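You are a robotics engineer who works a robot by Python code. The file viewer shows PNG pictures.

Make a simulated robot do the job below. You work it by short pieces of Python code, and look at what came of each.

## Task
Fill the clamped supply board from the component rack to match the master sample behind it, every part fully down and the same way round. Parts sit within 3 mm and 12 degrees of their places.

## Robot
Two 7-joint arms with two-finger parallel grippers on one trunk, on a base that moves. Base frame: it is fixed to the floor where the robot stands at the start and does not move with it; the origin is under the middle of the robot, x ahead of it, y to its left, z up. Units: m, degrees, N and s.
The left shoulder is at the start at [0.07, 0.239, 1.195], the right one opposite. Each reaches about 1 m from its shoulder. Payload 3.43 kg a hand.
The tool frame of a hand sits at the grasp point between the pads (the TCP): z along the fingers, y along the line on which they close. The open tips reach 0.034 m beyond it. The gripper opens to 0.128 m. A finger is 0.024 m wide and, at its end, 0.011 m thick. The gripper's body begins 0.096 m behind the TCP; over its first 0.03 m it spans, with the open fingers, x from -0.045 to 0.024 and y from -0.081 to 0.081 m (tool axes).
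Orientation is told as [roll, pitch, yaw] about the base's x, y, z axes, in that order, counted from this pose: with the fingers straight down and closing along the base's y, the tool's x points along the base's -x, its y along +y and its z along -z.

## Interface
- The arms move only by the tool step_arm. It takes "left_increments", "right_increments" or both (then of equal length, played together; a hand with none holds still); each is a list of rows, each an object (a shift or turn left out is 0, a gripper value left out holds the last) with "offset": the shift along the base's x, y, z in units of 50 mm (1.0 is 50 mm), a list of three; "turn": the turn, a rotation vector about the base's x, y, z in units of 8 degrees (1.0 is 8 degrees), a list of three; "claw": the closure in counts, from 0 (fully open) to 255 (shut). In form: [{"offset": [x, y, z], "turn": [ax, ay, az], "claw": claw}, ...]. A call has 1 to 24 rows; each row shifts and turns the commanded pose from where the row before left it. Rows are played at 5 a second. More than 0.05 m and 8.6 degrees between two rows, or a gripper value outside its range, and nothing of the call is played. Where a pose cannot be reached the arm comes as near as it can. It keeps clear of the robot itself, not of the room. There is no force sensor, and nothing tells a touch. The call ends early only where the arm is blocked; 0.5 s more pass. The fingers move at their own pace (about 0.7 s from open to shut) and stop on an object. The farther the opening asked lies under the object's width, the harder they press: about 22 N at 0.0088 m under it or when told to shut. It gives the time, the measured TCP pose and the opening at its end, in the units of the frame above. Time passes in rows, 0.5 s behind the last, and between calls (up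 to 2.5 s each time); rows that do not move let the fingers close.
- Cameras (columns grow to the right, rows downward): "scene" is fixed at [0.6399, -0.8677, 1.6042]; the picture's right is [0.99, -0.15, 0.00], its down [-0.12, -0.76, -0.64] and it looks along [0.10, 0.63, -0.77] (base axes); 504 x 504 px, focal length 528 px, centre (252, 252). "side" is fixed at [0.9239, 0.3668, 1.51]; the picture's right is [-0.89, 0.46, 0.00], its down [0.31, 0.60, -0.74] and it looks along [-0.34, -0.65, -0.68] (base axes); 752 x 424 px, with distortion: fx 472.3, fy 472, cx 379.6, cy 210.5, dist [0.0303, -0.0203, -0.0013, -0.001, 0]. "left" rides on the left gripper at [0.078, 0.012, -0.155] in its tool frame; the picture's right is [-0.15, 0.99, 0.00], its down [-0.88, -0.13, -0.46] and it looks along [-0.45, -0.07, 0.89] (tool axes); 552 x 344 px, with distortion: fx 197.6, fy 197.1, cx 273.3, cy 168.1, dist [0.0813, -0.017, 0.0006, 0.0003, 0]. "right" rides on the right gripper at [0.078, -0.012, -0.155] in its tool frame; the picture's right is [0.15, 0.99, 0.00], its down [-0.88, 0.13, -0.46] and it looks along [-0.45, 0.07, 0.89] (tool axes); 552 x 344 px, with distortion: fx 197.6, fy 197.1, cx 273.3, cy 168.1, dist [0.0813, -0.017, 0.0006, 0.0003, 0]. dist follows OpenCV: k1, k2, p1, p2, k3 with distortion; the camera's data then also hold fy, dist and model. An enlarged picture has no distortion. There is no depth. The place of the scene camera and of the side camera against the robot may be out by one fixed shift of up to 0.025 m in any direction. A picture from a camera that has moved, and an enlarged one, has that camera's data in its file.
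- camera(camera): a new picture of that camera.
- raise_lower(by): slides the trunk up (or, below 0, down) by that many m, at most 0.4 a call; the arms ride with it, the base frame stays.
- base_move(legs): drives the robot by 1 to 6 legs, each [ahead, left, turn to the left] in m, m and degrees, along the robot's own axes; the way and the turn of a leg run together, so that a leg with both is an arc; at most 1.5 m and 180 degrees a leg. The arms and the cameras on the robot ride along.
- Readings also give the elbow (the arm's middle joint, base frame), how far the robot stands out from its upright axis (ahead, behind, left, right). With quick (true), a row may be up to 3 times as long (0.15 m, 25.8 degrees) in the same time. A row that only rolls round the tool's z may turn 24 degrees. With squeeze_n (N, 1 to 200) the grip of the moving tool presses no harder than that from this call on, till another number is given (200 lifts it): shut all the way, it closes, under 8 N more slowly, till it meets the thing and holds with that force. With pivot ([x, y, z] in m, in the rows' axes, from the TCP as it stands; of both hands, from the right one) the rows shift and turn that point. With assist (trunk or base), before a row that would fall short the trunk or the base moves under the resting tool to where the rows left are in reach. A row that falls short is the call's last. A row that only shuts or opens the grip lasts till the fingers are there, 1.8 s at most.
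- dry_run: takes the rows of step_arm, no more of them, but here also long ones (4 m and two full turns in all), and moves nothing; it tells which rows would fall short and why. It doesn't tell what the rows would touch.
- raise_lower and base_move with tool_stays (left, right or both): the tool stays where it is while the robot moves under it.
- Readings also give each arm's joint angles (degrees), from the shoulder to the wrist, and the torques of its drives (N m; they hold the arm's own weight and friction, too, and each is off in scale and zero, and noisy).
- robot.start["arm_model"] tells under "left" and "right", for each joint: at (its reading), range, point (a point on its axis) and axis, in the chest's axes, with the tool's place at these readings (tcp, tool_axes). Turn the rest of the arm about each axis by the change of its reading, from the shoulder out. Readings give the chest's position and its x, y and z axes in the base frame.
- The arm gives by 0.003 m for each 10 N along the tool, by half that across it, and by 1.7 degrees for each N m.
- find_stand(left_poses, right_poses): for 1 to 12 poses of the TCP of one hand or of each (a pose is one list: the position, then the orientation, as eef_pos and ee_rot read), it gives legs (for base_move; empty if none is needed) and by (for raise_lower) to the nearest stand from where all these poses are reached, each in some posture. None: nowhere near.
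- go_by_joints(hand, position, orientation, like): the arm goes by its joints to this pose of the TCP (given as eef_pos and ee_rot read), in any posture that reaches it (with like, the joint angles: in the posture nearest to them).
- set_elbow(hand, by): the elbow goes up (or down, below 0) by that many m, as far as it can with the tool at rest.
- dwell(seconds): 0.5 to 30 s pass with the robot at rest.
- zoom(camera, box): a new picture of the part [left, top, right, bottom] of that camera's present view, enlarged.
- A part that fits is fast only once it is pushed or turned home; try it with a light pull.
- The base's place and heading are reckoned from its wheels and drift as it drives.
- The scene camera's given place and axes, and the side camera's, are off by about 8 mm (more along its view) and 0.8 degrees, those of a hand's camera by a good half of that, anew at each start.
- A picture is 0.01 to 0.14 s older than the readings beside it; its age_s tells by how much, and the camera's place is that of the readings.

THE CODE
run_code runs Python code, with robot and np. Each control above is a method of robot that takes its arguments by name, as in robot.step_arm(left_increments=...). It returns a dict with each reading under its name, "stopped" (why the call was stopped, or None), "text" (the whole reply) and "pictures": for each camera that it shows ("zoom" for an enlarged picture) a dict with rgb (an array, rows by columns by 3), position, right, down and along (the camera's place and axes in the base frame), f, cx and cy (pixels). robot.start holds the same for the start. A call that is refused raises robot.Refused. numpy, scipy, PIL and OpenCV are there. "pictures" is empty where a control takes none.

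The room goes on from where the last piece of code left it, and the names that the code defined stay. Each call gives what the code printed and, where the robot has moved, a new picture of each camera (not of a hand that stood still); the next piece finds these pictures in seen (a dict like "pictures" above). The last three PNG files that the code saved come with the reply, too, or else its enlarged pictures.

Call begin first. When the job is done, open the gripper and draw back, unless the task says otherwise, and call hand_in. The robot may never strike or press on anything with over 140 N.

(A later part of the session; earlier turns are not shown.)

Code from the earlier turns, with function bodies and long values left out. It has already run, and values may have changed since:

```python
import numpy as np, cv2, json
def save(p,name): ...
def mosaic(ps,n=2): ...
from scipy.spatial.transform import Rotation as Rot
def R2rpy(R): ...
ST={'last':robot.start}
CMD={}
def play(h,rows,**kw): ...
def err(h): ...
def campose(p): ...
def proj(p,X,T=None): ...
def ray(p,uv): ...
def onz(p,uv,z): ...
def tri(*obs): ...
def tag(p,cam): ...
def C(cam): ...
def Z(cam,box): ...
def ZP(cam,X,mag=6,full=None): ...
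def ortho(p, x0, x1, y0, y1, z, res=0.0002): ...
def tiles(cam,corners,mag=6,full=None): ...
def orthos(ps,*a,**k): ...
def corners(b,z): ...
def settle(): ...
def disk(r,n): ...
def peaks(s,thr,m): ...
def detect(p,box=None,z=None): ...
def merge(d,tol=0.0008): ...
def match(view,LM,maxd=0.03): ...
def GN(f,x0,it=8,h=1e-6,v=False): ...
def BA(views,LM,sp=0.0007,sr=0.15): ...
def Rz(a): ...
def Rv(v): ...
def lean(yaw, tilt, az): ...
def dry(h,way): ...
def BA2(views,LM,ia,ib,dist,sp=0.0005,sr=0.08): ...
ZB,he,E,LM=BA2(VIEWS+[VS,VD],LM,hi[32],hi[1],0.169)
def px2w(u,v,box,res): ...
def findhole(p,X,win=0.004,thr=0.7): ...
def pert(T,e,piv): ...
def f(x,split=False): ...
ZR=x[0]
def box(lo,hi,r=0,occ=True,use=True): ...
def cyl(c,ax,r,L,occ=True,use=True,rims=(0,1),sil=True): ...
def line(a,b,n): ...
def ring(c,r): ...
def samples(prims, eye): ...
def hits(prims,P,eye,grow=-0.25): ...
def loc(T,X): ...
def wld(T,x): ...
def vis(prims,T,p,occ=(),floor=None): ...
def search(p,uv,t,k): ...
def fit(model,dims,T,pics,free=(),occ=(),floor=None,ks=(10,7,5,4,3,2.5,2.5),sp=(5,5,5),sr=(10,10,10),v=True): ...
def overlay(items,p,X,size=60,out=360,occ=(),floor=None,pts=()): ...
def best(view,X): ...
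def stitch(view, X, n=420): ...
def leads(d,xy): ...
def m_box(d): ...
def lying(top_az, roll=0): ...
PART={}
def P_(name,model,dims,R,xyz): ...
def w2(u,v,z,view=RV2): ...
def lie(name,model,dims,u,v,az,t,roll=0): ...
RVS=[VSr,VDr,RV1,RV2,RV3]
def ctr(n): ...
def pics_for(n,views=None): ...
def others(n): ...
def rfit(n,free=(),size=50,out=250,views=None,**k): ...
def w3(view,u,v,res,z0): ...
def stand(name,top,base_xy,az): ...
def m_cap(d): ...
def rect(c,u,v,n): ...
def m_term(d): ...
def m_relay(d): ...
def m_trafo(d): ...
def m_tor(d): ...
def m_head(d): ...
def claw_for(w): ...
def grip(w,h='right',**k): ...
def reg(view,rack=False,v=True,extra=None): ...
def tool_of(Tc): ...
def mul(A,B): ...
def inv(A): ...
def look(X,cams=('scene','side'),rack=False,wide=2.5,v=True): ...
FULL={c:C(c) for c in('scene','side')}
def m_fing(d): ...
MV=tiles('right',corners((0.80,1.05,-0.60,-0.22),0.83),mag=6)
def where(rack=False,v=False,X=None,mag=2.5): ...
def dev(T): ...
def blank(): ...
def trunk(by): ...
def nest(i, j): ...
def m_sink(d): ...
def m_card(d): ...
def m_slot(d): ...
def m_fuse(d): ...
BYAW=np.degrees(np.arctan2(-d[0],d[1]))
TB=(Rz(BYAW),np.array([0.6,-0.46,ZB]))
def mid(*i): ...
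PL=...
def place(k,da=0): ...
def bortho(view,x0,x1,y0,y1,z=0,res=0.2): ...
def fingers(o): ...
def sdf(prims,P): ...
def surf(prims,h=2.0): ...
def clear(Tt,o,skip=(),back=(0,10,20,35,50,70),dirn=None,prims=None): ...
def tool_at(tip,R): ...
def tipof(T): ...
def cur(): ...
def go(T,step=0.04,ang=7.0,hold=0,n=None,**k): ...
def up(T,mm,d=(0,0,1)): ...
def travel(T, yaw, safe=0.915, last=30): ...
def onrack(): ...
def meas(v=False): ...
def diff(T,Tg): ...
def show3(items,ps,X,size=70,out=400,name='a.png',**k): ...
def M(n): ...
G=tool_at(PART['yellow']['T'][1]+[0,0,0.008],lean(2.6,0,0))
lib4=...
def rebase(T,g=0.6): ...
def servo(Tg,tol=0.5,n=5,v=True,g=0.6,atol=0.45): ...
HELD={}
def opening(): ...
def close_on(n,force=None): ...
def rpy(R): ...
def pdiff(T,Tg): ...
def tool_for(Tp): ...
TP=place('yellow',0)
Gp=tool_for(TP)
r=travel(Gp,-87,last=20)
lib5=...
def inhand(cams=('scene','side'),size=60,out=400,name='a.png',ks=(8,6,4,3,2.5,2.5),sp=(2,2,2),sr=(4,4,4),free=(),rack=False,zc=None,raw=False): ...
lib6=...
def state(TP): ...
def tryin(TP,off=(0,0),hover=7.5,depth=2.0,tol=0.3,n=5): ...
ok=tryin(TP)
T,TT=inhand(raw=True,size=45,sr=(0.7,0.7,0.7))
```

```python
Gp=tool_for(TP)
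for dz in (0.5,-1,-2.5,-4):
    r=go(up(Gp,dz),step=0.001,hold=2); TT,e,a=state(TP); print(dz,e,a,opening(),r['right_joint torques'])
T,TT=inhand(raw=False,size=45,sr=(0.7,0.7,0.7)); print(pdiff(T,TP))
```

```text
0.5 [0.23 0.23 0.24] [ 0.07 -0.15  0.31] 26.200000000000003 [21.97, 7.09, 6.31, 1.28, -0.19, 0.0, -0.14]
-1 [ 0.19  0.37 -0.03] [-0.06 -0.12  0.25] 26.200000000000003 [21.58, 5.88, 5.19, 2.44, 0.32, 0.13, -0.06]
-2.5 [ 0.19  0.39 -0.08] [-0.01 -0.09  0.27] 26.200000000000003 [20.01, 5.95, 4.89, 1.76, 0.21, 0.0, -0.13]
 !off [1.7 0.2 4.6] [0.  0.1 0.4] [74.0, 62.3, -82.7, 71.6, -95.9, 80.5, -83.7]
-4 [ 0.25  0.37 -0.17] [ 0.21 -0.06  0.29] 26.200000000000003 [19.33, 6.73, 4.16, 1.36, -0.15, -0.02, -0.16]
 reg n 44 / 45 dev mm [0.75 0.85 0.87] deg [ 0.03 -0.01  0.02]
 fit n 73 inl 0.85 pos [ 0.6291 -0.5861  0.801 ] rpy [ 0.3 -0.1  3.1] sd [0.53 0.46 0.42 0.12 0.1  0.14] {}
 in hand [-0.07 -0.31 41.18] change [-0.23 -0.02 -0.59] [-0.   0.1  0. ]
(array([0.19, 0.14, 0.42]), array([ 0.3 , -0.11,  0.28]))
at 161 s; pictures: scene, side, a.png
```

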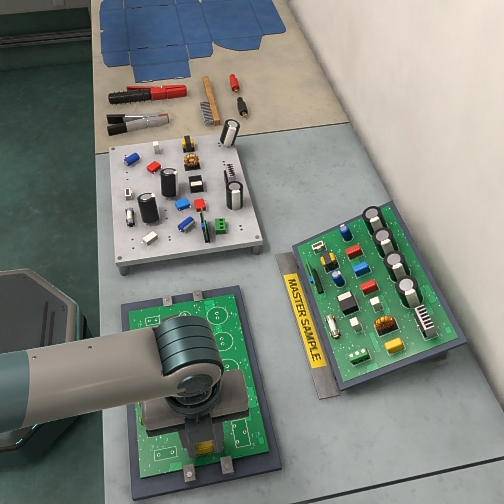

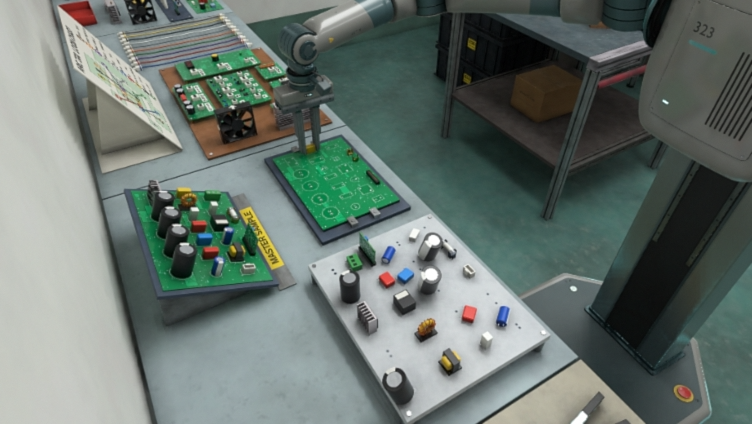

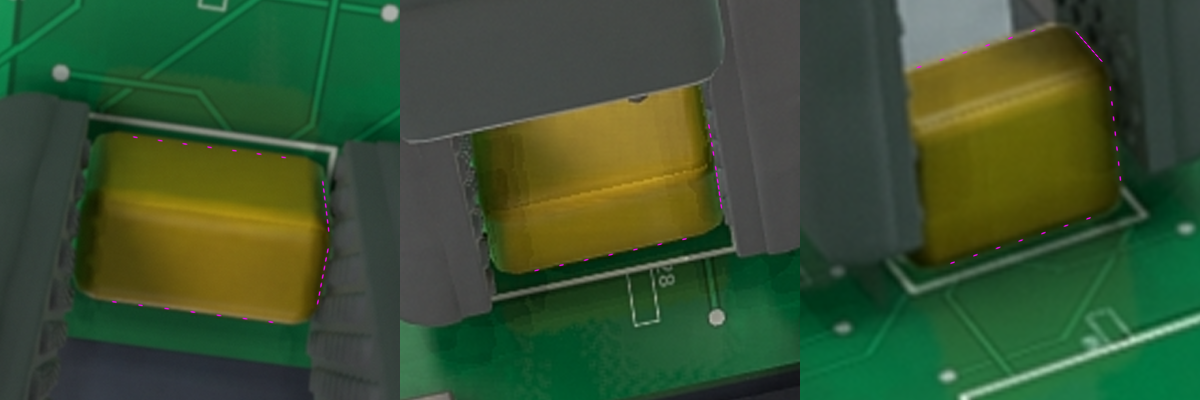

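```python
for dz in (0,1,2,3,-2.5,0):
    r=go(up(Gp,dz),step=0.001,hold=2); TT,e,a=state(TP); print(dz,e,a,opening(),r['right_joint torques'][:3])
grip(0.036); go(up(Gp,30),step=0.01,hold=1)
def check(n,TP,cams=('scene','side'),size=50,out=350,name='a.png',**k):
    a=PART[n]; X=wld(TP,[0,0,a['d']['h']/2]); ps,TT,w=look(X,cams,v=False); occ=[(fingers(opening())[:-1],TT)]+others(n)
    T,_=fit(a['m'],a['d'],TP,ps,occ=occ,floor=ZB,v=False,**{**dict(ks=(6,4,3,2.5,2.5),sp=(2,2,2),sr=(2,2,2)),**k}); a['T']=T; print(' check',n,*pdiff(T,TP))
    show3([(M(n),T)],ps,X,size,out,name,occ=occ,floor=ZB)
check('yellow',TP)
```

```text
0 [ 0.23 -0.4   0.87] [0.3  0.04 0.27] 26.200000000000003 [24.36, 7.08, 6.66]
1 [ 0.21 -0.39  1.94] [ 0.21 -0.1   0.28] 26.200000000000003 [23.31, 7.74, 6.5]
2 [ 0.21 -0.39  2.79] [ 0.25 -0.11  0.27] 26.200000000000003 [23.25, 8.05, 6.18]
3 [0.2  0.17 3.63] [ 0.13 -0.12  0.27] 26.200000000000003 [23.14, 7.27, 6.37]
-2.5 [0.24 0.12 0.48] [ 0.14 -0.12  0.28] 26.200000000000003 [19.97, 6.29, 4.83]
0 [0.24 0.12 0.54] [ 0.15 -0.11  0.27] 26.200000000000003 [21.67, 7.91, 5.93]
 check yellow [-0.45 -0.05  0.41] [0.15 2.49 0.33]
at 170 s; pictures: scene, right, side, a.png
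```

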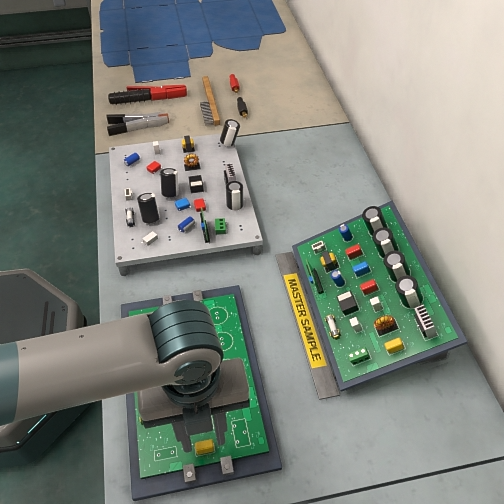

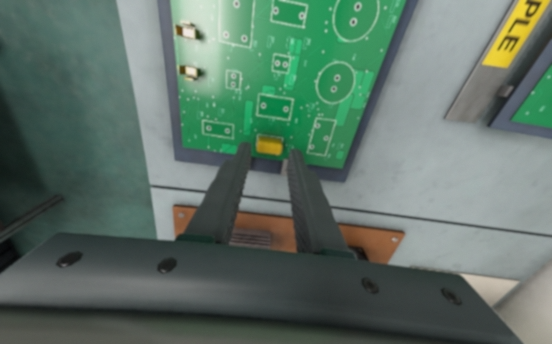

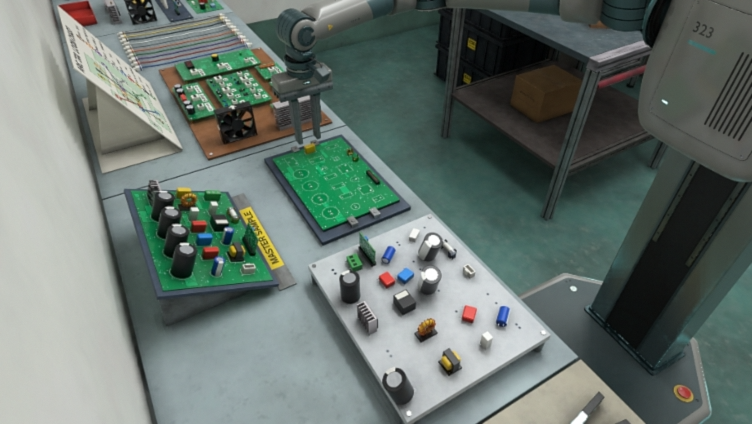

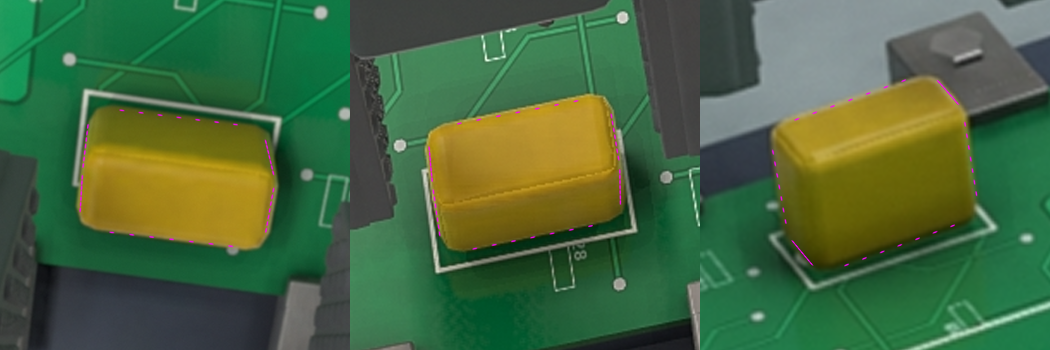

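```python
lib7=r'''
MODE={'m':'int'}
def feat(p):
    k='fl'+MODE['m']
    if k not in p:
        a=p['rgb'].astype(np.float32)
        if MODE['m']=='int': p[k]=(a+8)**0.75*4.0
        else: p[k]=(a+4)/(a.sum(2,keepdims=True)+12)*350+a*0.12
    return p[k]
def search(p,uv,t,k):
    F=feat(p); n=np.c_[-t[:,1],t[:,0]]; s=np.arange(-k-1.5,k+1.51,0.5); acc=0
    for o in(-1.5,0,1.5):
        q=(uv[:,None]+n[:,None]*s[None,:,None]+t[:,None]*o).astype(np.float32); acc=acc+cv2.remap(F,q[...,0],q[...,1],cv2.INTER_LINEAR,borderMode=cv2.BORDER_REPLICATE)/3
    g=np.linalg.norm(acc[:,4:]-acc[:,:-4],axis=2)/2; s=s[2:-2]
    lm=np.zeros_like(g,bool); lm[:,1:-1]=(g[:,1:-1]>=g[:,:-2])&(g[:,1:-1]>g[:,2:])
    sc=np.minimum(g,35)*lm*np.exp(-0.5*(s/(0.7*k))**2); i=np.clip(sc.argmax(1),1,len(s)-2); a=np.arange(len(uv))
    g0,g1,g2=g[a,i-1],g[a,i],g[a,i+1]; d=np.clip(0.5*(g0-g2)/(g0-2*g1+g2-1e-9),-1,1)*0.5
    w=np.clip((g1-2.0)/6,0,1)*(sc.max(1)>0)
    return uv+n*(s[i]+d)[:,None],n,w
def az_of(v): return np.degrees(np.arctan2(v[1],v[0]))
def near(a,c): return a+360*round((c-a)/360)
def thick(n): d=PART[n]['d']; return d.get('D',d.get('b'))
def width(n): d=PART[n]['d']; return d.get('D',d.get('a'))
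def pick(n,G,yaw,o,v=True):
    print(n,'clear',clear(G,o,[n]))
    if tipof(cur())[2]<0.87 and abs(o-opening())>12: go(up(cur(),40),step=0.02)
    if abs(o-opening())>3.2: grip(o/1000)
    hh=max(22,(wld(PART[n]['T'],surf(M(n)))[:,2].max()-tipof(G)[2])*1000+8)
    r=travel(G,yaw,last=hh); T=meas(); e,a=diff(T,up(G,hh)); print(' above',e,a,r['right_joint angles']); rebase(T,0.8)
    go(up(G,hh-4),step=0.004,hold=1); go(up(G,4),step=0.006,hold=2); T=meas(); rebase(T,0.6); go(G,step=0.002,hold=2); servo(G,n=4,tol=0.6)
    T=close_on(n); go(up(G,12),step=0.002,hold=1); print(' lifted',opening())
def lying_grasp(n,u=None,tipz=2.0,c=-130):
    T=PART[n]['T']; yaw=near(az_of(T[0][:,2]),c); X=wld(T,[0,0,PART[n]['d']['h']/2 if u is None else u]); X[2]=ZR+tipz/1000
    return tool_at(X,lean(yaw,0,0)),yaw
def stage(xy=(80,22),top=-90):
    n=HELD['n']; T=mul(cur(),HELD['T']); R=Rz(top+BYAW-az_of(T[0][:,2]))@T[0]
    c=wld(TB,[xy[0],xy[1],thick(n)/2]); Tp=(R,c-R[:,2]*PART[n]['d']['h']/2000); Gs=tool_for(Tp)
    print(' stage clear',clear(Gs,width(n)+9,[n])); travel(Gs,near(top+BYAW,-130),last=15); rebase(meas(),0.8); go(up(Gs,4),step=0.004,hold=2); rebase(meas(),0.6); go(up(Gs,-0.2),step=0.002,hold=2)
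    T=meas(); print(' down',diff(T,Gs)); PART[n]['T']=(mul(T,HELD['T'])[0],np.r_[mul(T,HELD['T'])[1][:2],Tp[1][2]]); grip((width(n)+9)/1000); go(up(Gs,12),step=0.006)
def tilt_grasp(n,a=45,cA=1.0,cB=1.5,floor=None):
    T=PART[n]['T']; u=T[0][:,2].copy(); u[2]=0; u/=np.linalg.norm(u); f=np.array([0,0,1.]); s,c=np.sin(np.radians(a)),np.cos(np.radians(a))
    z=-(c*f+s*u); x=s*f-c*u; tip=T[1]+u*(cB+12*c)/1000; tip[2]=(floor or ZB)+(cA+12*s)/1000
    return tool_at(tip,np.c_[x,np.cross(z,x),z])
def refit(n,cams=('scene','side'),size=60,out=380,name='a.png',rack=False,free=(),**k):
    a=PART[n]; X=ctr(n); ps,TT,w=look(X,cams,rack=rack,v=False); occ=[(fingers(opening())[:-1],TT)]+others(n); old=a['T']; fl=ZR if rack else ZB
    a['T'],dm=fit(a['m'],a['d'],a['T'],ps,free,occ=occ,floor=fl,**{**dict(ks=(8,6,4,3,2.5,2.5),sp=(2,2,0.3),sr=(1,1,4)),**k}); print(' moved',*pdiff(a['T'],old))
    show3([(M(n),a['T'])],ps,X,size,out,name,occ=occ,floor=fl); return ps
'''
exec(lib7)
MODE['m']='chr'
for n in('redA','redB','blueF','yellow'):
    a=PART[n]; T=a['T'] if n!='yellow' else (Rz(92.6),np.array([0.5320,-0.1865,ZR]))
    if n!='yellow': T=(lying(az_of(T[0][:,2])),np.r_[T[1][:2],ZR+0.006])
    ps=[q for q in (stitch(v,wld(T,[0,0,10])) for v in RVS[:4]) if q is not None]
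    T,d=fit(m_box,a['d'],T,ps,('a','b','h','r'),occ=others(n),floor=ZR,ks=(5,4,3,2.5,2.5),sr=(0.1,0.1,3))
    if n!='yellow': a['T']=T
G,yaw=lying_grasp('redA'); print(yaw,clear(G,35,['redA']))
```

```text
fit n 126 inl 0.94 pos [0.5868 0.0124 0.8331] rpy [  90.    -0.  -137.4] sd [0.1  0.1  0.39 0.09 0.07 0.09] {'a': 26.22, 'b': 12.67, 'h': 20.13, 'r': 2.79}
 fit n 166 inl 0.87 pos [ 0.6768 -0.1079  0.8331] rpy [ 90.   -0.  -84.1] sd [0.1  0.1  0.35 0.1  0.08 0.09] {'a': 24.38, 'b': 11.88, 'h': 19.17, 'r': 0.51}
 fit n 165 inl 0.91 pos [ 0.6359 -0.1111  0.8331] rpy [  90.   -0. -162.] sd [0.1  0.1  0.44 0.09 0.12 0.08] {'a': 26.17, 'b': 12.81, 'h': 20.17, 'r': 2.78}
 fit n 168 inl 0.86 pos [ 0.5319 -0.1864  0.8264] rpy [-0.  -0.  92.4] sd [0.1  0.1  0.45 0.05 0.07 0.25] {'a': 26.1, 'b': 12.58, 'h': 21.28, 'r': 2.98}
-227.39201947201514 ([('whiteS', 21.9), ('smallA', 33.8), ('toroid', 36.1), ('capB', 44.7)], 'low z', 0.8286)
at 170 s; pictures: none, as the robot has not moved
```

```python
for n in('redA','redB','blueF','yellow'): PART[n]['d'].update(a=26.15,b=12.8,h=20.2,r=2.8)
for n in('redA','redB','blueF'):
    a=PART[n]; ps=[q for q in (stitch(v,ctr(n)) for v in RVS[:4]) if q is not None]
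    a['T'],d=fit(m_box,a['d'],a['T'],ps,occ=others(n),floor=ZR,ks=(4,3,2.5,2.5),sr=(0.1,0.1,3))
G,yaw=lying_grasp('redA'); pick('redA',G,yaw,35)
stage(); refit('redA')
G2=tilt_grasp('redA'); print(R2rpy(G2[0]),clear(G2,35,['redA']))
```

```text
fit n 126 inl 0.92 pos [0.5868 0.0124 0.8331] rpy [  90.    -0.  -137.3] sd [0.1  0.1  0.33 0.06 0.07 0.09] {}
 fit n 166 inl 0.84 pos [ 0.6772 -0.1077  0.8331] rpy [ 90.   -0.  -83.6] sd [0.1  0.1  0.37 0.05 0.09 0.09] {}
 fit n 165 inl 0.91 pos [ 0.6359 -0.1111  0.8331] rpy [  90.   -0. -162.] sd [0.1  0.1  0.43 0.08 0.06 0.09] {}
redA clear ([('whiteS', 21.8), ('smallA', 33.7), ('toroid', 36.2), ('capB', 44.7)], 'low z', 0.8286)
 above [ 0.32 -1.81 -0.66] [0.18 0.46 0.34] [78.2, 13.6, -83.8, 94.1, -101.0, 93.9, 126.4]
 servo 0 [ 0.01 -0.32  0.51] [ 0.1   0.03 -0.18]
 closed 25.8 in hand [ 9.8 -0.2 29.1]
 lifted 25.8
 stage clear ([('yellow', 132.7), ('card', 162.0), ('rslot', 187.2), ('term', 195.0)], 'low z', 0.8026)
 down (array([-0.18,  0.79,  0.09]), array([-0.25, -0.16, -0.12]))
 fit n 117 inl 0.61 pos [ 0.6785 -0.4232  0.8071] rpy [89.8 -0.6  1.5] sd [0.85 0.73 0.41 0.07 0.08 0.17] {}
 moved [ 0.41 -0.03  0.15] [-0.07 -0.47 -1.19]
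[  0.      45.     -88.4574] ([('yellow', 54.0), ('card', 217.9), ('rslot', 219.8)], 'low z', 0.8016)
at 198 s; pictures: scene, right, side, a.png
```

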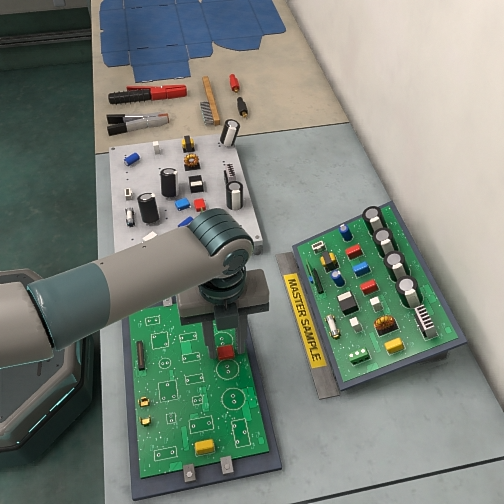

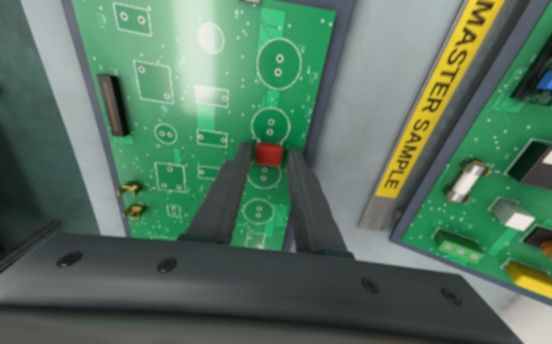

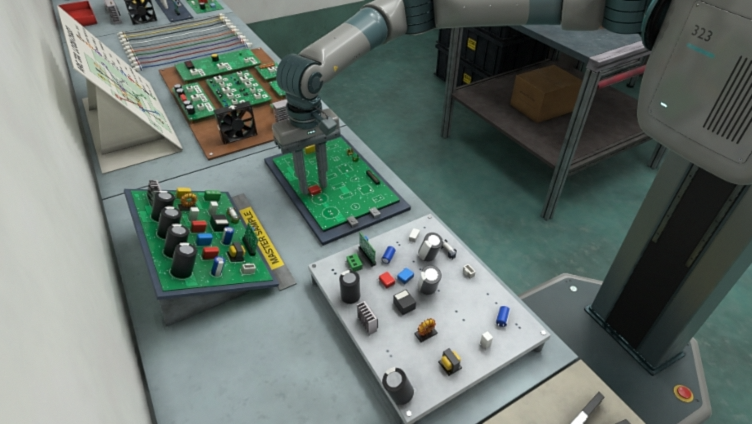

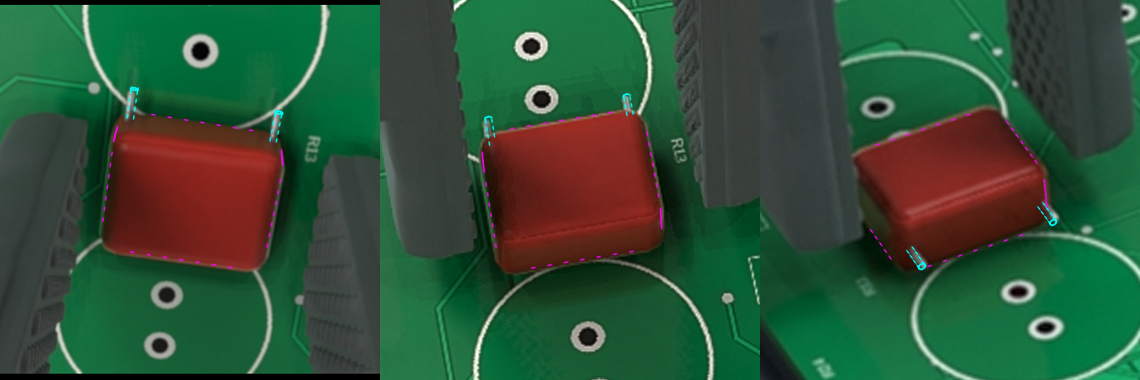

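```python
lib8=r'''
def regrasp(n,**k):
    G2=tilt_grasp(n,**k); go(up(G2,14),hold=1); rebase(meas(),0.85); go(up(G2,8),step=0.003,hold=2); rebase(meas(),0.6); go(up(G2,2),step=0.002,hold=2); rebase(meas(),0.5)
    go(G2,step=0.001,hold=2); servo(G2,tol=0.7,n=4); close_on(n); go(up(G2,8),step=0.002); go(up(G2,70),step=0.015); print(' lifted',opening())
def roll_to(Gp,sign,h=70):
    # roll about the tool axis first (sign picks the way), then go to the pose h mm over Gp
    T0=cur(); Rrel=T0[0].T@Gp[0]; a=np.degrees(np.arctan2(Rrel[1,0]-Rrel[0,1],Rrel[0,0]+Rrel[1,1])); a=near(a,sign*180) if abs(a)>100 else a
    t0=tipof(T0); t1=tipof(up(Gp,h))
    for s in(1/3,2/3): go(tool_at(t0+(t1-t0)*s,T0[0]@Rz(a*s)))
    r=go(up(Gp,h)); ST['yaw']-=a; print(' rolled',round(a),r['right_joint angles'],opening())
def approach(TP,h=11):
    Gp=tool_for(TP); go(up(Gp,25),step=0.015,hold=1); rebase(meas(),0.85); go(up(Gp,h),step=0.005,hold=2); rebase(meas(),0.5)
'''
exec(lib8)
T=PART['redA']['T']; PART['redA']['T']=(lying(-90+2.6),T[1]-[0.0002,0,0])
regrasp('redA')
TP=place('red1',180); Gp=tool_for(TP); print(R2rpy(Gp[0]),clear(Gp,35,['redA']))
roll_to(Gp,1); approach(TP)
MODE['m']='int'; T,TT=inhand(cams=('side',),raw=True,size=50,out=450,sr=(2,2,2)); print(pdiff(T,TP))
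```

```text
servo 0 [0.11 0.5  0.33] [ 0.09 -0.13 -0.23]
 closed 26.1 in hand [ 4.5 -0.1 42.6]
 lifted 26.1
[  0.3053 -44.9156  92.6814] ([('yellow', 37.4), ('card', 178.0), ('rslot', 179.5), ('whiteL', 192.2)], 'low z', 0.8017)
 rolled 180 [77.0, 61.5, -88.5, 70.0, -46.6, 78.2, 85.8] 26.1
 reg n 50 / 50 dev mm [ 0.92 -0.27  0.93] deg [-0.02  0.06  0.  ]
 fit n 65 inl 0.77 pos [ 0.6199 -0.3901  0.8128] rpy [  -0.9   -0.1 -175.9] sd [1.63 0.64 1.18 0.15 0.31 0.08] {}
 in hand [ 4.12 -0.13 42.66] change [-0.43 -0.07  0.03] [-0.6 -0.9 -0.7]
(array([ 0.81,  0.31, 12.24]), array([0.9 , 0.06, 1.2 ]))
at 218 s; pictures: scene, right, side, a.png
```

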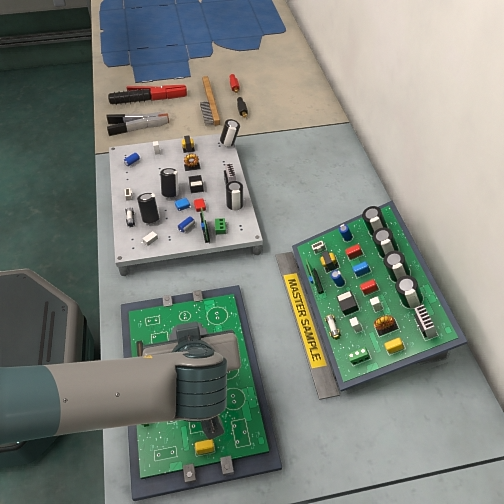

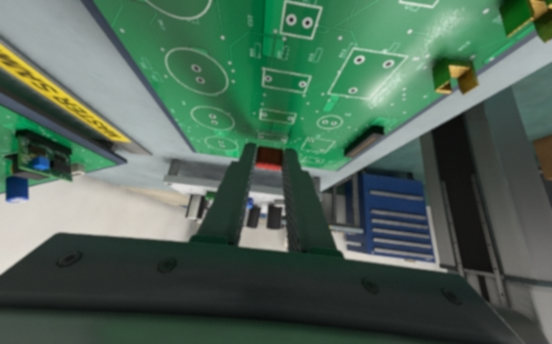

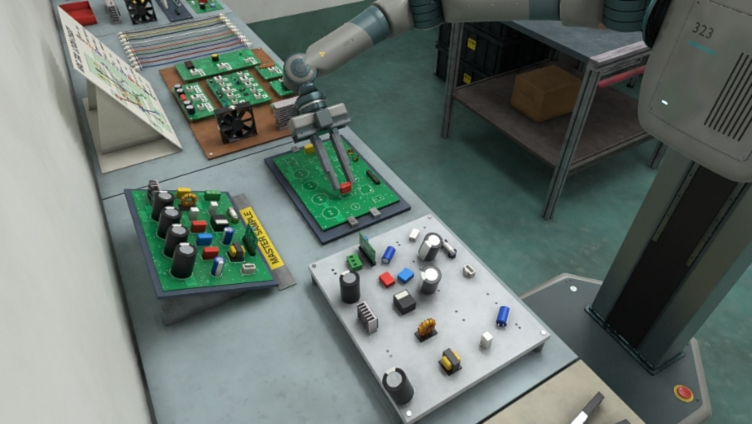

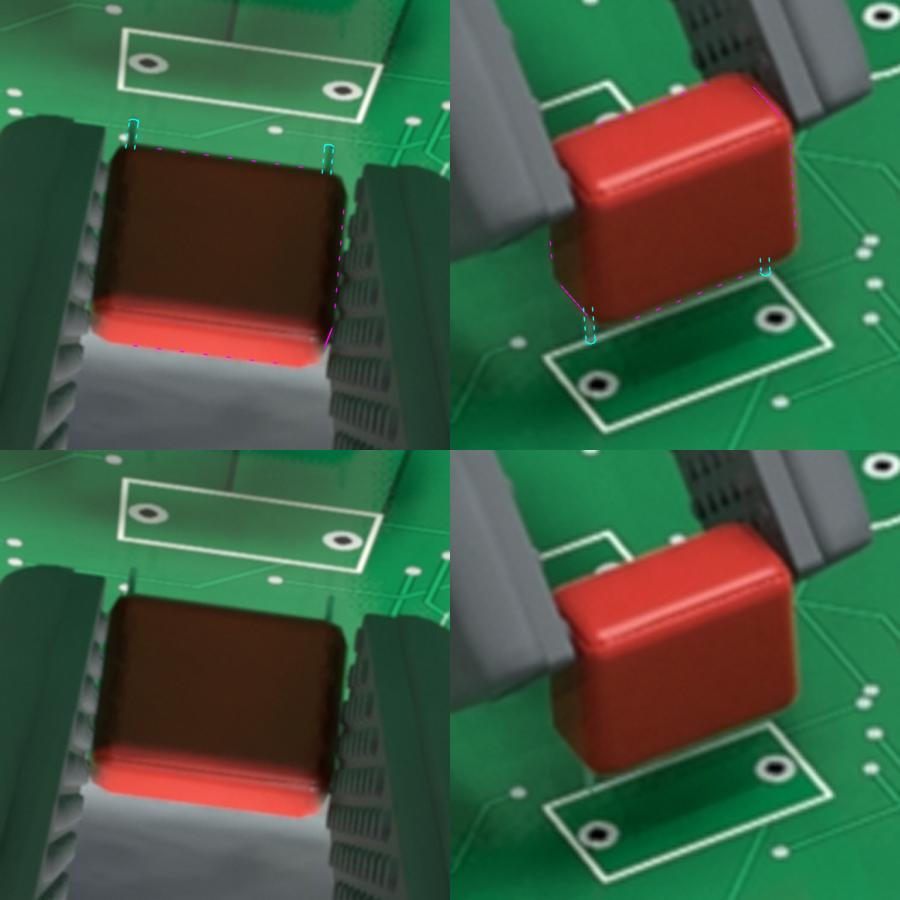

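```python
lib9=r'''
def snap(ax=0):
    R,p=HELD['T']; a=R[:,ax]; b=np.array([0,np.sign(a[1]),0.]); c=np.cross(a,b); Q=Rot.from_rotvec(c/(np.linalg.norm(c)+1e-12)*np.arcsin(np.linalg.norm(c))).as_matrix()
    m=wld(HELD['T'],[0,0,PART[HELD['n']]['d']['h']/2]); HELD['T']=(Q@R,m+Q@(p-m))
def sr_tool(s=2.0,t=0.25):
    y=np.abs(cur()[0][:,1]); return tuple(np.where(y>0.7,s,t))
def insert(TP,tries=6,push=-3.0,hover=7.5,depth=2.0):
    offs=[(0,0),(0,0),(0,0.6),(0,-0.6),(0.6,0),(-0.6,0)]
    for i in range(tries):
        if tryin(TP,offs[i],hover=hover,depth=depth): break
    else:
        go(up(tool_for(TP),hover),step=0.002,hold=1); print(' NOT IN'); return False
    Gp=tool_for(TP)
    for dz in(0,push,0):
        go(up(Gp,dz),step=0.001,hold=2); TT,e,a=state(TP); print(' push',dz,e,a)
    return True
def release(o,d=None,h=35):
    grip(o/1000); go(up(cur(),h,(0,0,1) if d is None else d),step=0.008,hold=1)
'''
exec(lib9)
snap(); T,TT=inhand(cams=('side',),size=50,sr=sr_tool(),ks=(4,3,2.5,2.5)); print(pdiff(T,TP))
ok=insert(TP,tries=2)
T,TT=inhand(cams=('side',),size=50,out=450,sr=sr_tool()); print(pdiff(T,TP))
```

```text
reg n 46 / 47 dev mm [ 0.93 -0.25  0.92] deg [-0.02  0.07  0.02]
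 fit n 65 inl 0.74 pos [ 0.6198 -0.39    0.8127] rpy [  -1.6   -0.3 -176.8] sd [1.63 0.23 0.25 0.08 0.3  0.08] {}
 in hand [ 4.11 -0.07 42.76] change [-0.01  0.01  0.1 ] [ 0.  -0.7 -0. ]
(array([ 0.75,  0.4 , 12.16]), array([1.58, 0.32, 0.38]))
 servo 3 [ 0.27  0.12 -0.44] [ 0.12 -0.05  0.06]
 at depth 2.0 -> [0.22 0.17 2.35] [-0.32  0.08  0.05]
 push 0 [0.14 0.19 0.62] [-0.27  0.06  0.03]
 push -3.0 [0.18 0.23 0.54] [ 0.06 -0.02  0.1 ]
 push 0 [0.18 0.16 0.57] [-0.29  0.06  0.06]
 reg n 40 / 42 dev mm [ 0.89 -1.08 -0.85] deg [-0.08 -0.02 -0.08]
 fit n 65 inl 0.88 pos [ 0.6194 -0.3904  0.8015] rpy [  -0.5   -0.  -177.1] sd [1.48 0.23 0.24 0.08 0.28 0.06] {}
 in hand [ 3.95 -0.12 42.49] change [-0.16 -0.05 -0.27] [ 0.  -0.9 -0. ]
(array([0.26, 0.06, 0.89]), array([0.54, 0.02, 0.06]))
at 226 s; pictures: scene, right, side, a.png
```

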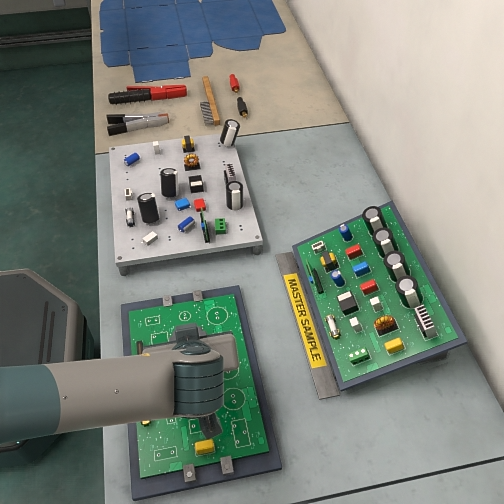

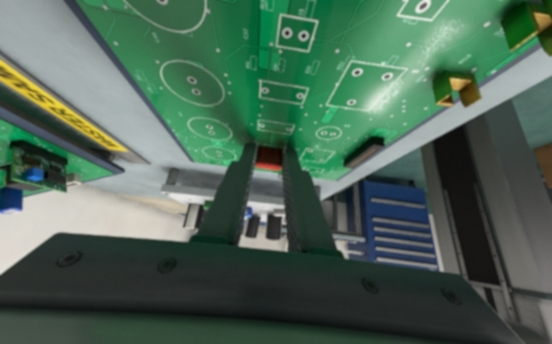

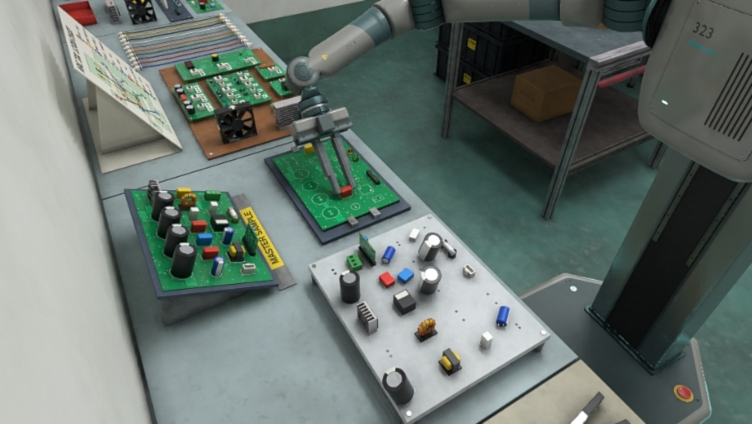

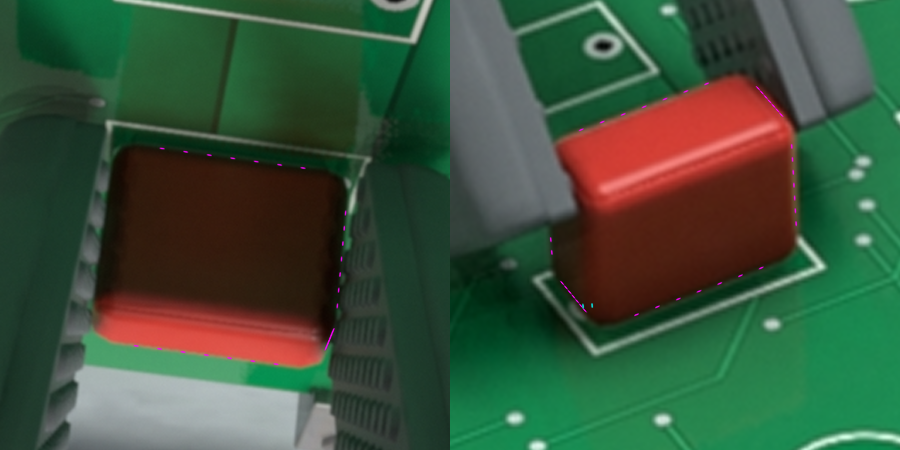

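```python
release(35,h=45); check('redA',TP,cams=('side',),size=50,out=400)
# register the master board with the same landmarks
def tri_px(cam_pts): return tri(*cam_pts)[0]
MS=tiles('scene',corners((0.80,1.05,-0.58,-0.22),0.82),mag=6,full=FULL['scene']); MD=tiles('side',corners((0.80,1.05,-0.58,-0.22),0.82),mag=6,full=FULL['side'])
print(len(MS),len(MD))
c1=tri((FULL['scene'],(343.5,381.5)),(FULL['side'],(227,191.5))); c2=tri((FULL['scene'],(457.5,339)),(FULL['side'],(134,190))); c3=tri((FULL['scene'],(297.5,246.5)),(FULL['side'],(272.5,279)))
print(c1,c2,c3)
```

```text
check redA [ 0.17 -0.28  0.21] [0.26 0.16 0.27]
9 6
(array([ 0.8567, -0.5159,  0.8115]), array([1.95, 1.95])) (array([ 1.0272, -0.5088,  0.8876]), array([2.23, 2.23])) (array([ 0.8449, -0.2265,  0.8101]), array([0.33, 0.33]))
at 229 s; pictures: scene, right, side, a.png
```

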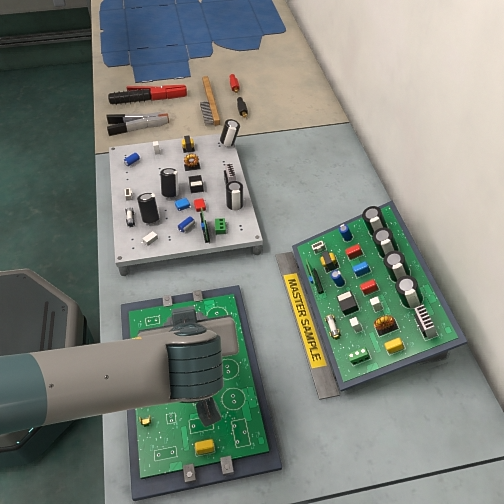

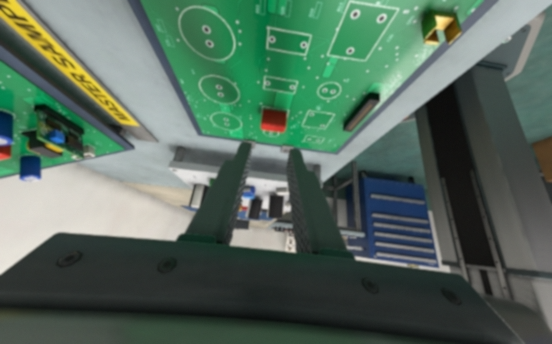

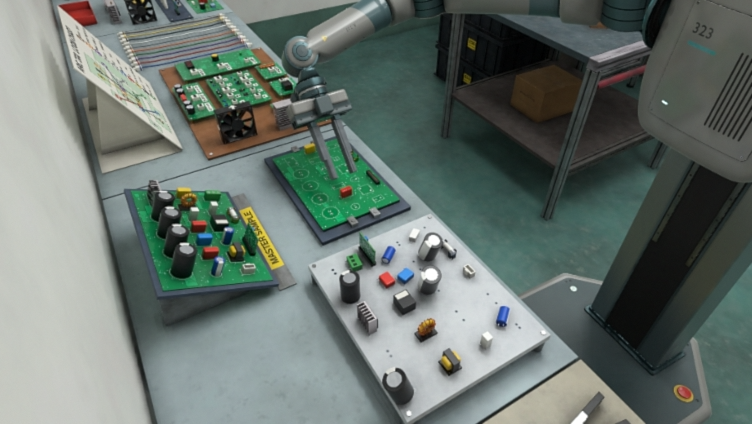

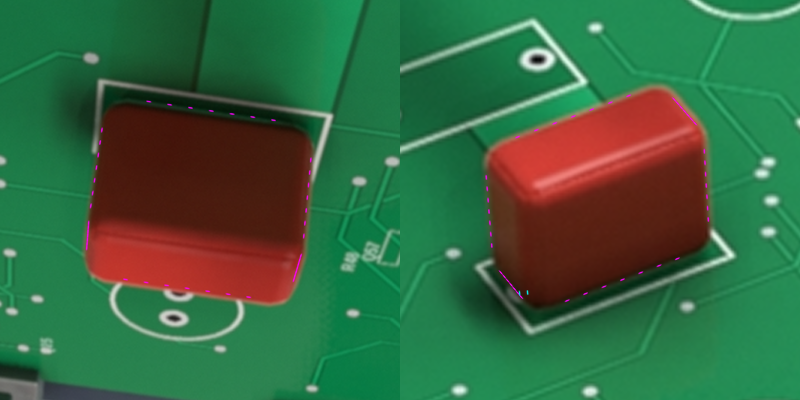

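```python
A=np.array([[-74.5,-148.5,0],[115.5,-148.5,0],[-74.5,141.5,0]])/1000; B=np.array([c1[0],c2[0],c3[0]])
Rm=Rot.align_vectors(B-B.mean(0),A-A.mean(0))[0].as_matrix(); TM=(Rm,B.mean(0)-Rm@A.mean(0))
def virt(view,TM,T0=None):
    W=mul(TB,inv(TM)); out=[]
    for p in view:
        q={k:v for k,v in p.items() if k not in('T','det')}; q['T']=mul(W,campose(p)); out.append(q)
    return out
def regv(view):
    for it in range(2):
        for p in view: p['det']=detect(p)
        idx,nn,k,n=match(view,LM); P=np.c_[LM[idx,1:3],np.full(len(idx),ZB)]; T0=campose(view[0])
        def f(e):
            R,o=pert(T0,e,TB[1]); Y=(P-o)@R; return np.r_[((Y[:,:2]/Y[:,2:]-nn[:,:2])*nn[:,2:]).ravel(),e*10]
        x,J=GN(f,np.zeros(6)); T=pert(T0,x,TB[1])
        for p in view: p['T']=T
    print(k,n,np.sqrt((f(x)**2).mean()))
MSv,MDv,MHv=virt(MS,TM),virt(MD,TM),virt(MV,TM)
for v in(MSv,MDv,MHv): regv(v)
PART['header']['d'].update(a=21.6,b=13,h=14,ia=17.8,ib=8); PART['term']['d'].update(a=29.8,b=14,h=19.7,sr=2.9); PART['trafo']['d'].update(t=3,y0=4,y1=22)
for n in('smallA','smallB'): PART[n]['d'].update(D=17.8,h=32,c=0.9)
for n in('whiteL','whiteS'): PART[n]['d'].update(a=13.7,b=11.1,h=25.2)
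for n in('capA','capB','capC','capD'): PART[n]['d'].update(D=34.8,h=50.1,c=0.95)
ASSIGN={'cap1':'capA','cap2':'capB','cap3':'capC','cap4':'capD','sink':'sink','small1':'smallA','red1':'redA','blue':'blueF','red2':'redB','white1':'whiteL','toroid':'toroid','yellow':'yellow','header':'header','trafo':'trafo','small2':'smallB','relay':'relay','white2':'whiteS','term':'term'}
items={k:(M(n),place(k)) for k,n in ASSIGN.items()}
MFIT={}
for k,n in ASSIGN.items():
    X=wld(place(k),[0,0,10]); ps=[q for q in(stitch(v,X) for v in(MSv,MDv,MHv)) if q is not None]
    T,_=fit(PART[n]['m'],PART[n]['d'],place(k),ps,occ=[v for j,v in items.items() if j!=k],floor=ZB,ks=(5,4,3,2.5),sp=(1,1,1),sr=(.3,.3,1),v=False); MFIT[k]=pdiff(T,place(k)); print(k,*MFIT[k])
X=wld(TB,[20,0,0]); q=stitch(MHv,X,1100); save(cv2.rotate(overlay(list(items.values()),q,X,330,1200,floor=ZB),cv2.ROTATE_180)[100:1100],'a.png')
```

```text
148 154 0.07339349428685303
205 208 0.13463353635093325
167 177 0.11103879960289492
cap1 [-0.15 -0.46 -0.2 ] [-0.29  0.14 -0.29]
cap2 [-0.04 -0.37 -0.08] [-0.28  0.03  0.02]
cap3 [-0.06 -0.17 -0.07] [-0.15  0.05  0.09]
cap4 [-0.06  0.07 -0.12] [0.03 0.06 0.16]
sink [0.64 0.07 0.03] [ 0.02 -0.24 -0.13]
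small1 [-0.04 -0.04  0.04] [-0.02  0.01 -0.06]
red1 [-0.2  -0.16  0.86] [ 0.01  0.02 -0.22]
blue [-0.3  -0.08  0.78] [-0.   -0.02  0.36]
red2 [-0.2  -0.32  0.55] [-0.04 -0.04 -0.07]
white1 [-0.04  0.3   0.22] [-0.11 -0.04  0.27]
toroid [-0.19  0.16 -0.06] [-0.02 -0.01  0.11]
yellow [-0.26 -0.03  0.52] [-0.01 -0.05  0.11]
header [0.02 0.01 0.01] [-0.01 -0.    0.15]
trafo [0.02 0.16 0.4 ] [-0.    0.05  0.14]
small2 [ 0.05 -0.15  0.07] [-0.19 -0.02  0.28]
relay [-0.06 -0.06  0.22] [ 0.15 -0.02 -0.13]
white2 [0.13 0.13 0.21] [ 0.18  0.05 -0.04]
term [-0.1   0.22 -0.06] [-0.14  0.05  0.05]
at 229 s; pictures: a.png
```

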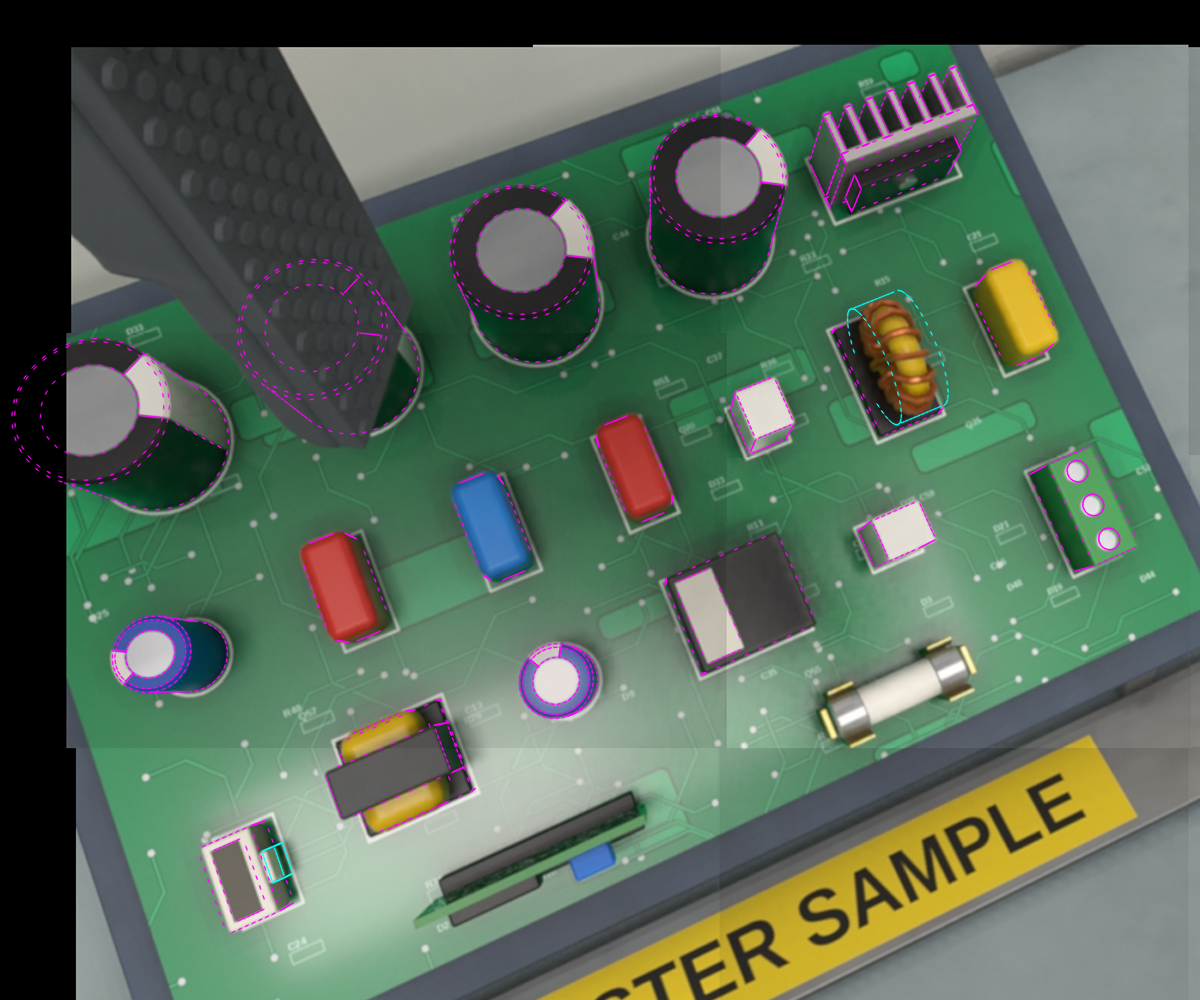

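```python
PL['sink']=([PL['sink'][0][0]+0.6,PL['sink'][0][1]],0)
def untilt():
    T0=cur(); t=tipof(T0); t[2]=max(t[2],0.875); go(tool_at(t,T0[0]),step=0.02); go(tool_at(t+[0,0,0.02],lean(ST['yaw'],0,0)))
print(ST['yaw']); untilt()
for n in('blueF','redB','whiteL','term','smallA','smallB'):
    G,yaw=lying_grasp(n); print(n,round(yaw),clear(G,width(n)+8,[n]))
```

```text
-267.08570014384804
blueF -252 ([('redB', -6.1), ('capB', 14.0), ('relay', 15.2), ('capC', 15.7)], 'low z', 0.8286)
redB -174 ([('card', 7.6), ('blueF', 9.1), ('smallB', 14.4), ('relay', 14.4)], 'low z', 0.8286)
whiteL 39 ([('capC', 12.3), ('fuse', 31.9), ('smallB', 37.6), ('card', 70.7)], 'low z', 0.8286)
term -184 ([('rslot', 9.6), ('card', 12.4), ('capA', 15.9), ('redB', 24.6)], 'low z', 0.8286)
smallA -141 ([('whiteS', 39.0), ('header', 70.1), ('capB', 82.2), ('toroid', 85.5)], 'low z', 0.8286)
smallB 41 ([('card', 2.1), ('rslot', 4.9), ('blueF', 14.5), ('capC', 27.8)], 'low z', 0.8286)
at 232 s; pictures: scene, right, side
```

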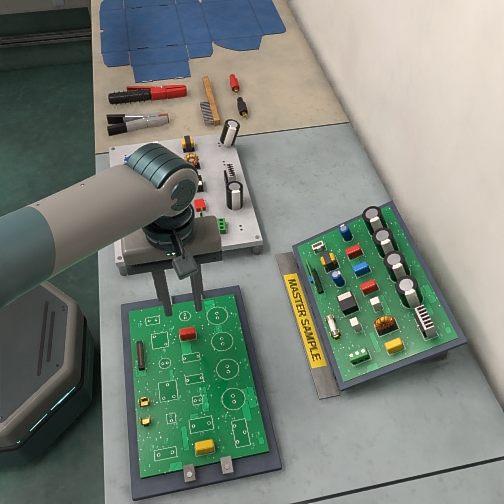

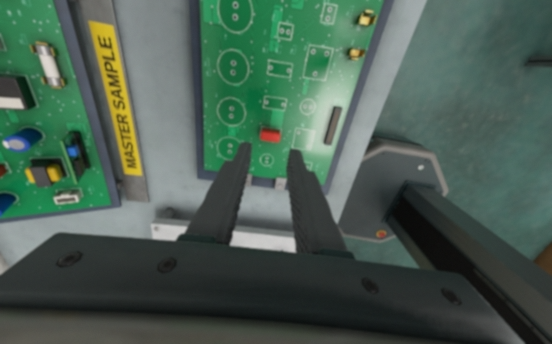

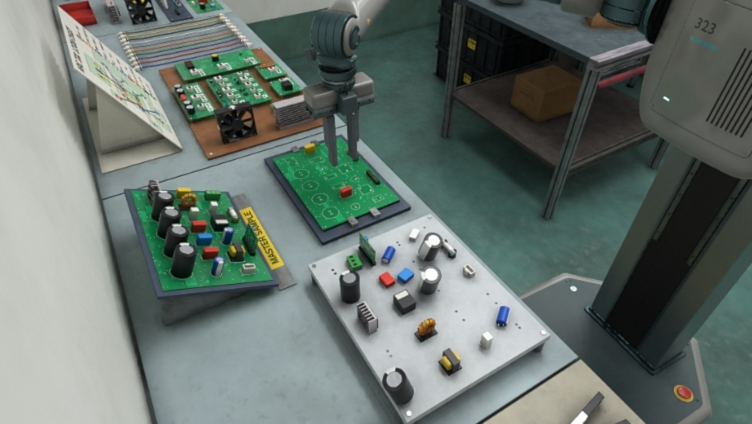

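```python
def do_lying(n,key,da=180,u=None,xy=(80,22),cB=1.5,o=None):
    G,yaw=lying_grasp(n,u); pick(n,G,yaw,o or width(n)+8); 
    if 'D' not in PART[n]['d']: snap()
    stage(xy); R=PART[n]['T'][0]; refit(n,name='b.png',out=300,sr=(0.3,0.3,0.5) if 'D' not in PART[n]['d'] else (0.3,5,1),ks=(6,4,3,2.5)); regrasp(n,cB=cB)
    if 'D' not in PART[n]['d']: snap()
    TP=place(key,da); Gp=tool_for(TP); c=clear(Gp,width(n)+9,[n]); print(R2rpy(Gp[0]).round(1),c); assert c[0][0][1]>2
    roll_to(Gp,1); approach(TP); T,TT=inhand(cams=('side',),raw=True,size=50,out=350,sr=sr_tool() if 'D' not in PART[n]['d'] else (2,1,3),ks=(6,4,3,2.5,2.5)); print(pdiff(T,TP)); return TP
TP=do_lying('redB','red2')
```

```text
redB clear ([('card', 7.6), ('blueF', 9.1), ('smallB', 14.4), ('relay', 14.4)], 'low z', 0.8286)
 above [1.1  1.57 0.36] [ 0.14 -0.05  0.03] [89.8, 23.9, -99.9, 84.9, -89.5, 79.7, 54.6]
 servo 2 [-0.14  0.06  0.16] [ 0.13 -0.1   0.03]
 closed 26.0 in hand [10.2  0.8 29.4]
 lifted 26.0
 stage clear ([('redA', 32.6), ('yellow', 132.2), ('card', 162.5), ('rslot', 187.6)], 'low z', 0.8028)
 down (array([-0.05, -0.28, -0.13]), array([ 0.3 ,  0.05, -0.11]))
 fit n 116 inl 0.76 pos [ 0.6776 -0.4237  0.8071] rpy [90.3 -0.   2.8] sd [0.29 0.28 0.31 0.05 0.07 0.12] {}
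 moved [-0.64  0.56  0.12] [-0.04 -0.05 -0.  ]
 servo 0 [-0.26  0.11 -0.21] [-0.21 -0.09 -0.06]
 closed 26.1 in hand [ 5.5 -0.1 42.4]
 lifted 26.1
[  0.  -45.4  92.9] ([('yellow', 55.7), ('redA', 67.7)], 'low z', 0.8022)
 rolled 180 [86.6, 59.7, -106.2, 53.9, -35.4, 85.2, 71.3] 26.1
 reg n 26 / 27 dev mm [-1.32 -0.46 -2.29] deg [-0.06 -0.03  0.02]
 fit n 74 inl 0.85 pos [ 0.6233 -0.4711  0.8103] rpy [  -0.7    0.1 -177.1] sd [1.66 0.23 0.25 0.07 0.32 0.08] {}
 in hand [ 6.15  0.02 42.79] change [0.7  0.14 0.36] [ 0. -1. -0.]
(array([ 0.19, -0.7 ,  9.75]), array([ 0.66, -0.06, -0.01]))
at 276 s; pictures: scene, right, side, b.png, a.png
```

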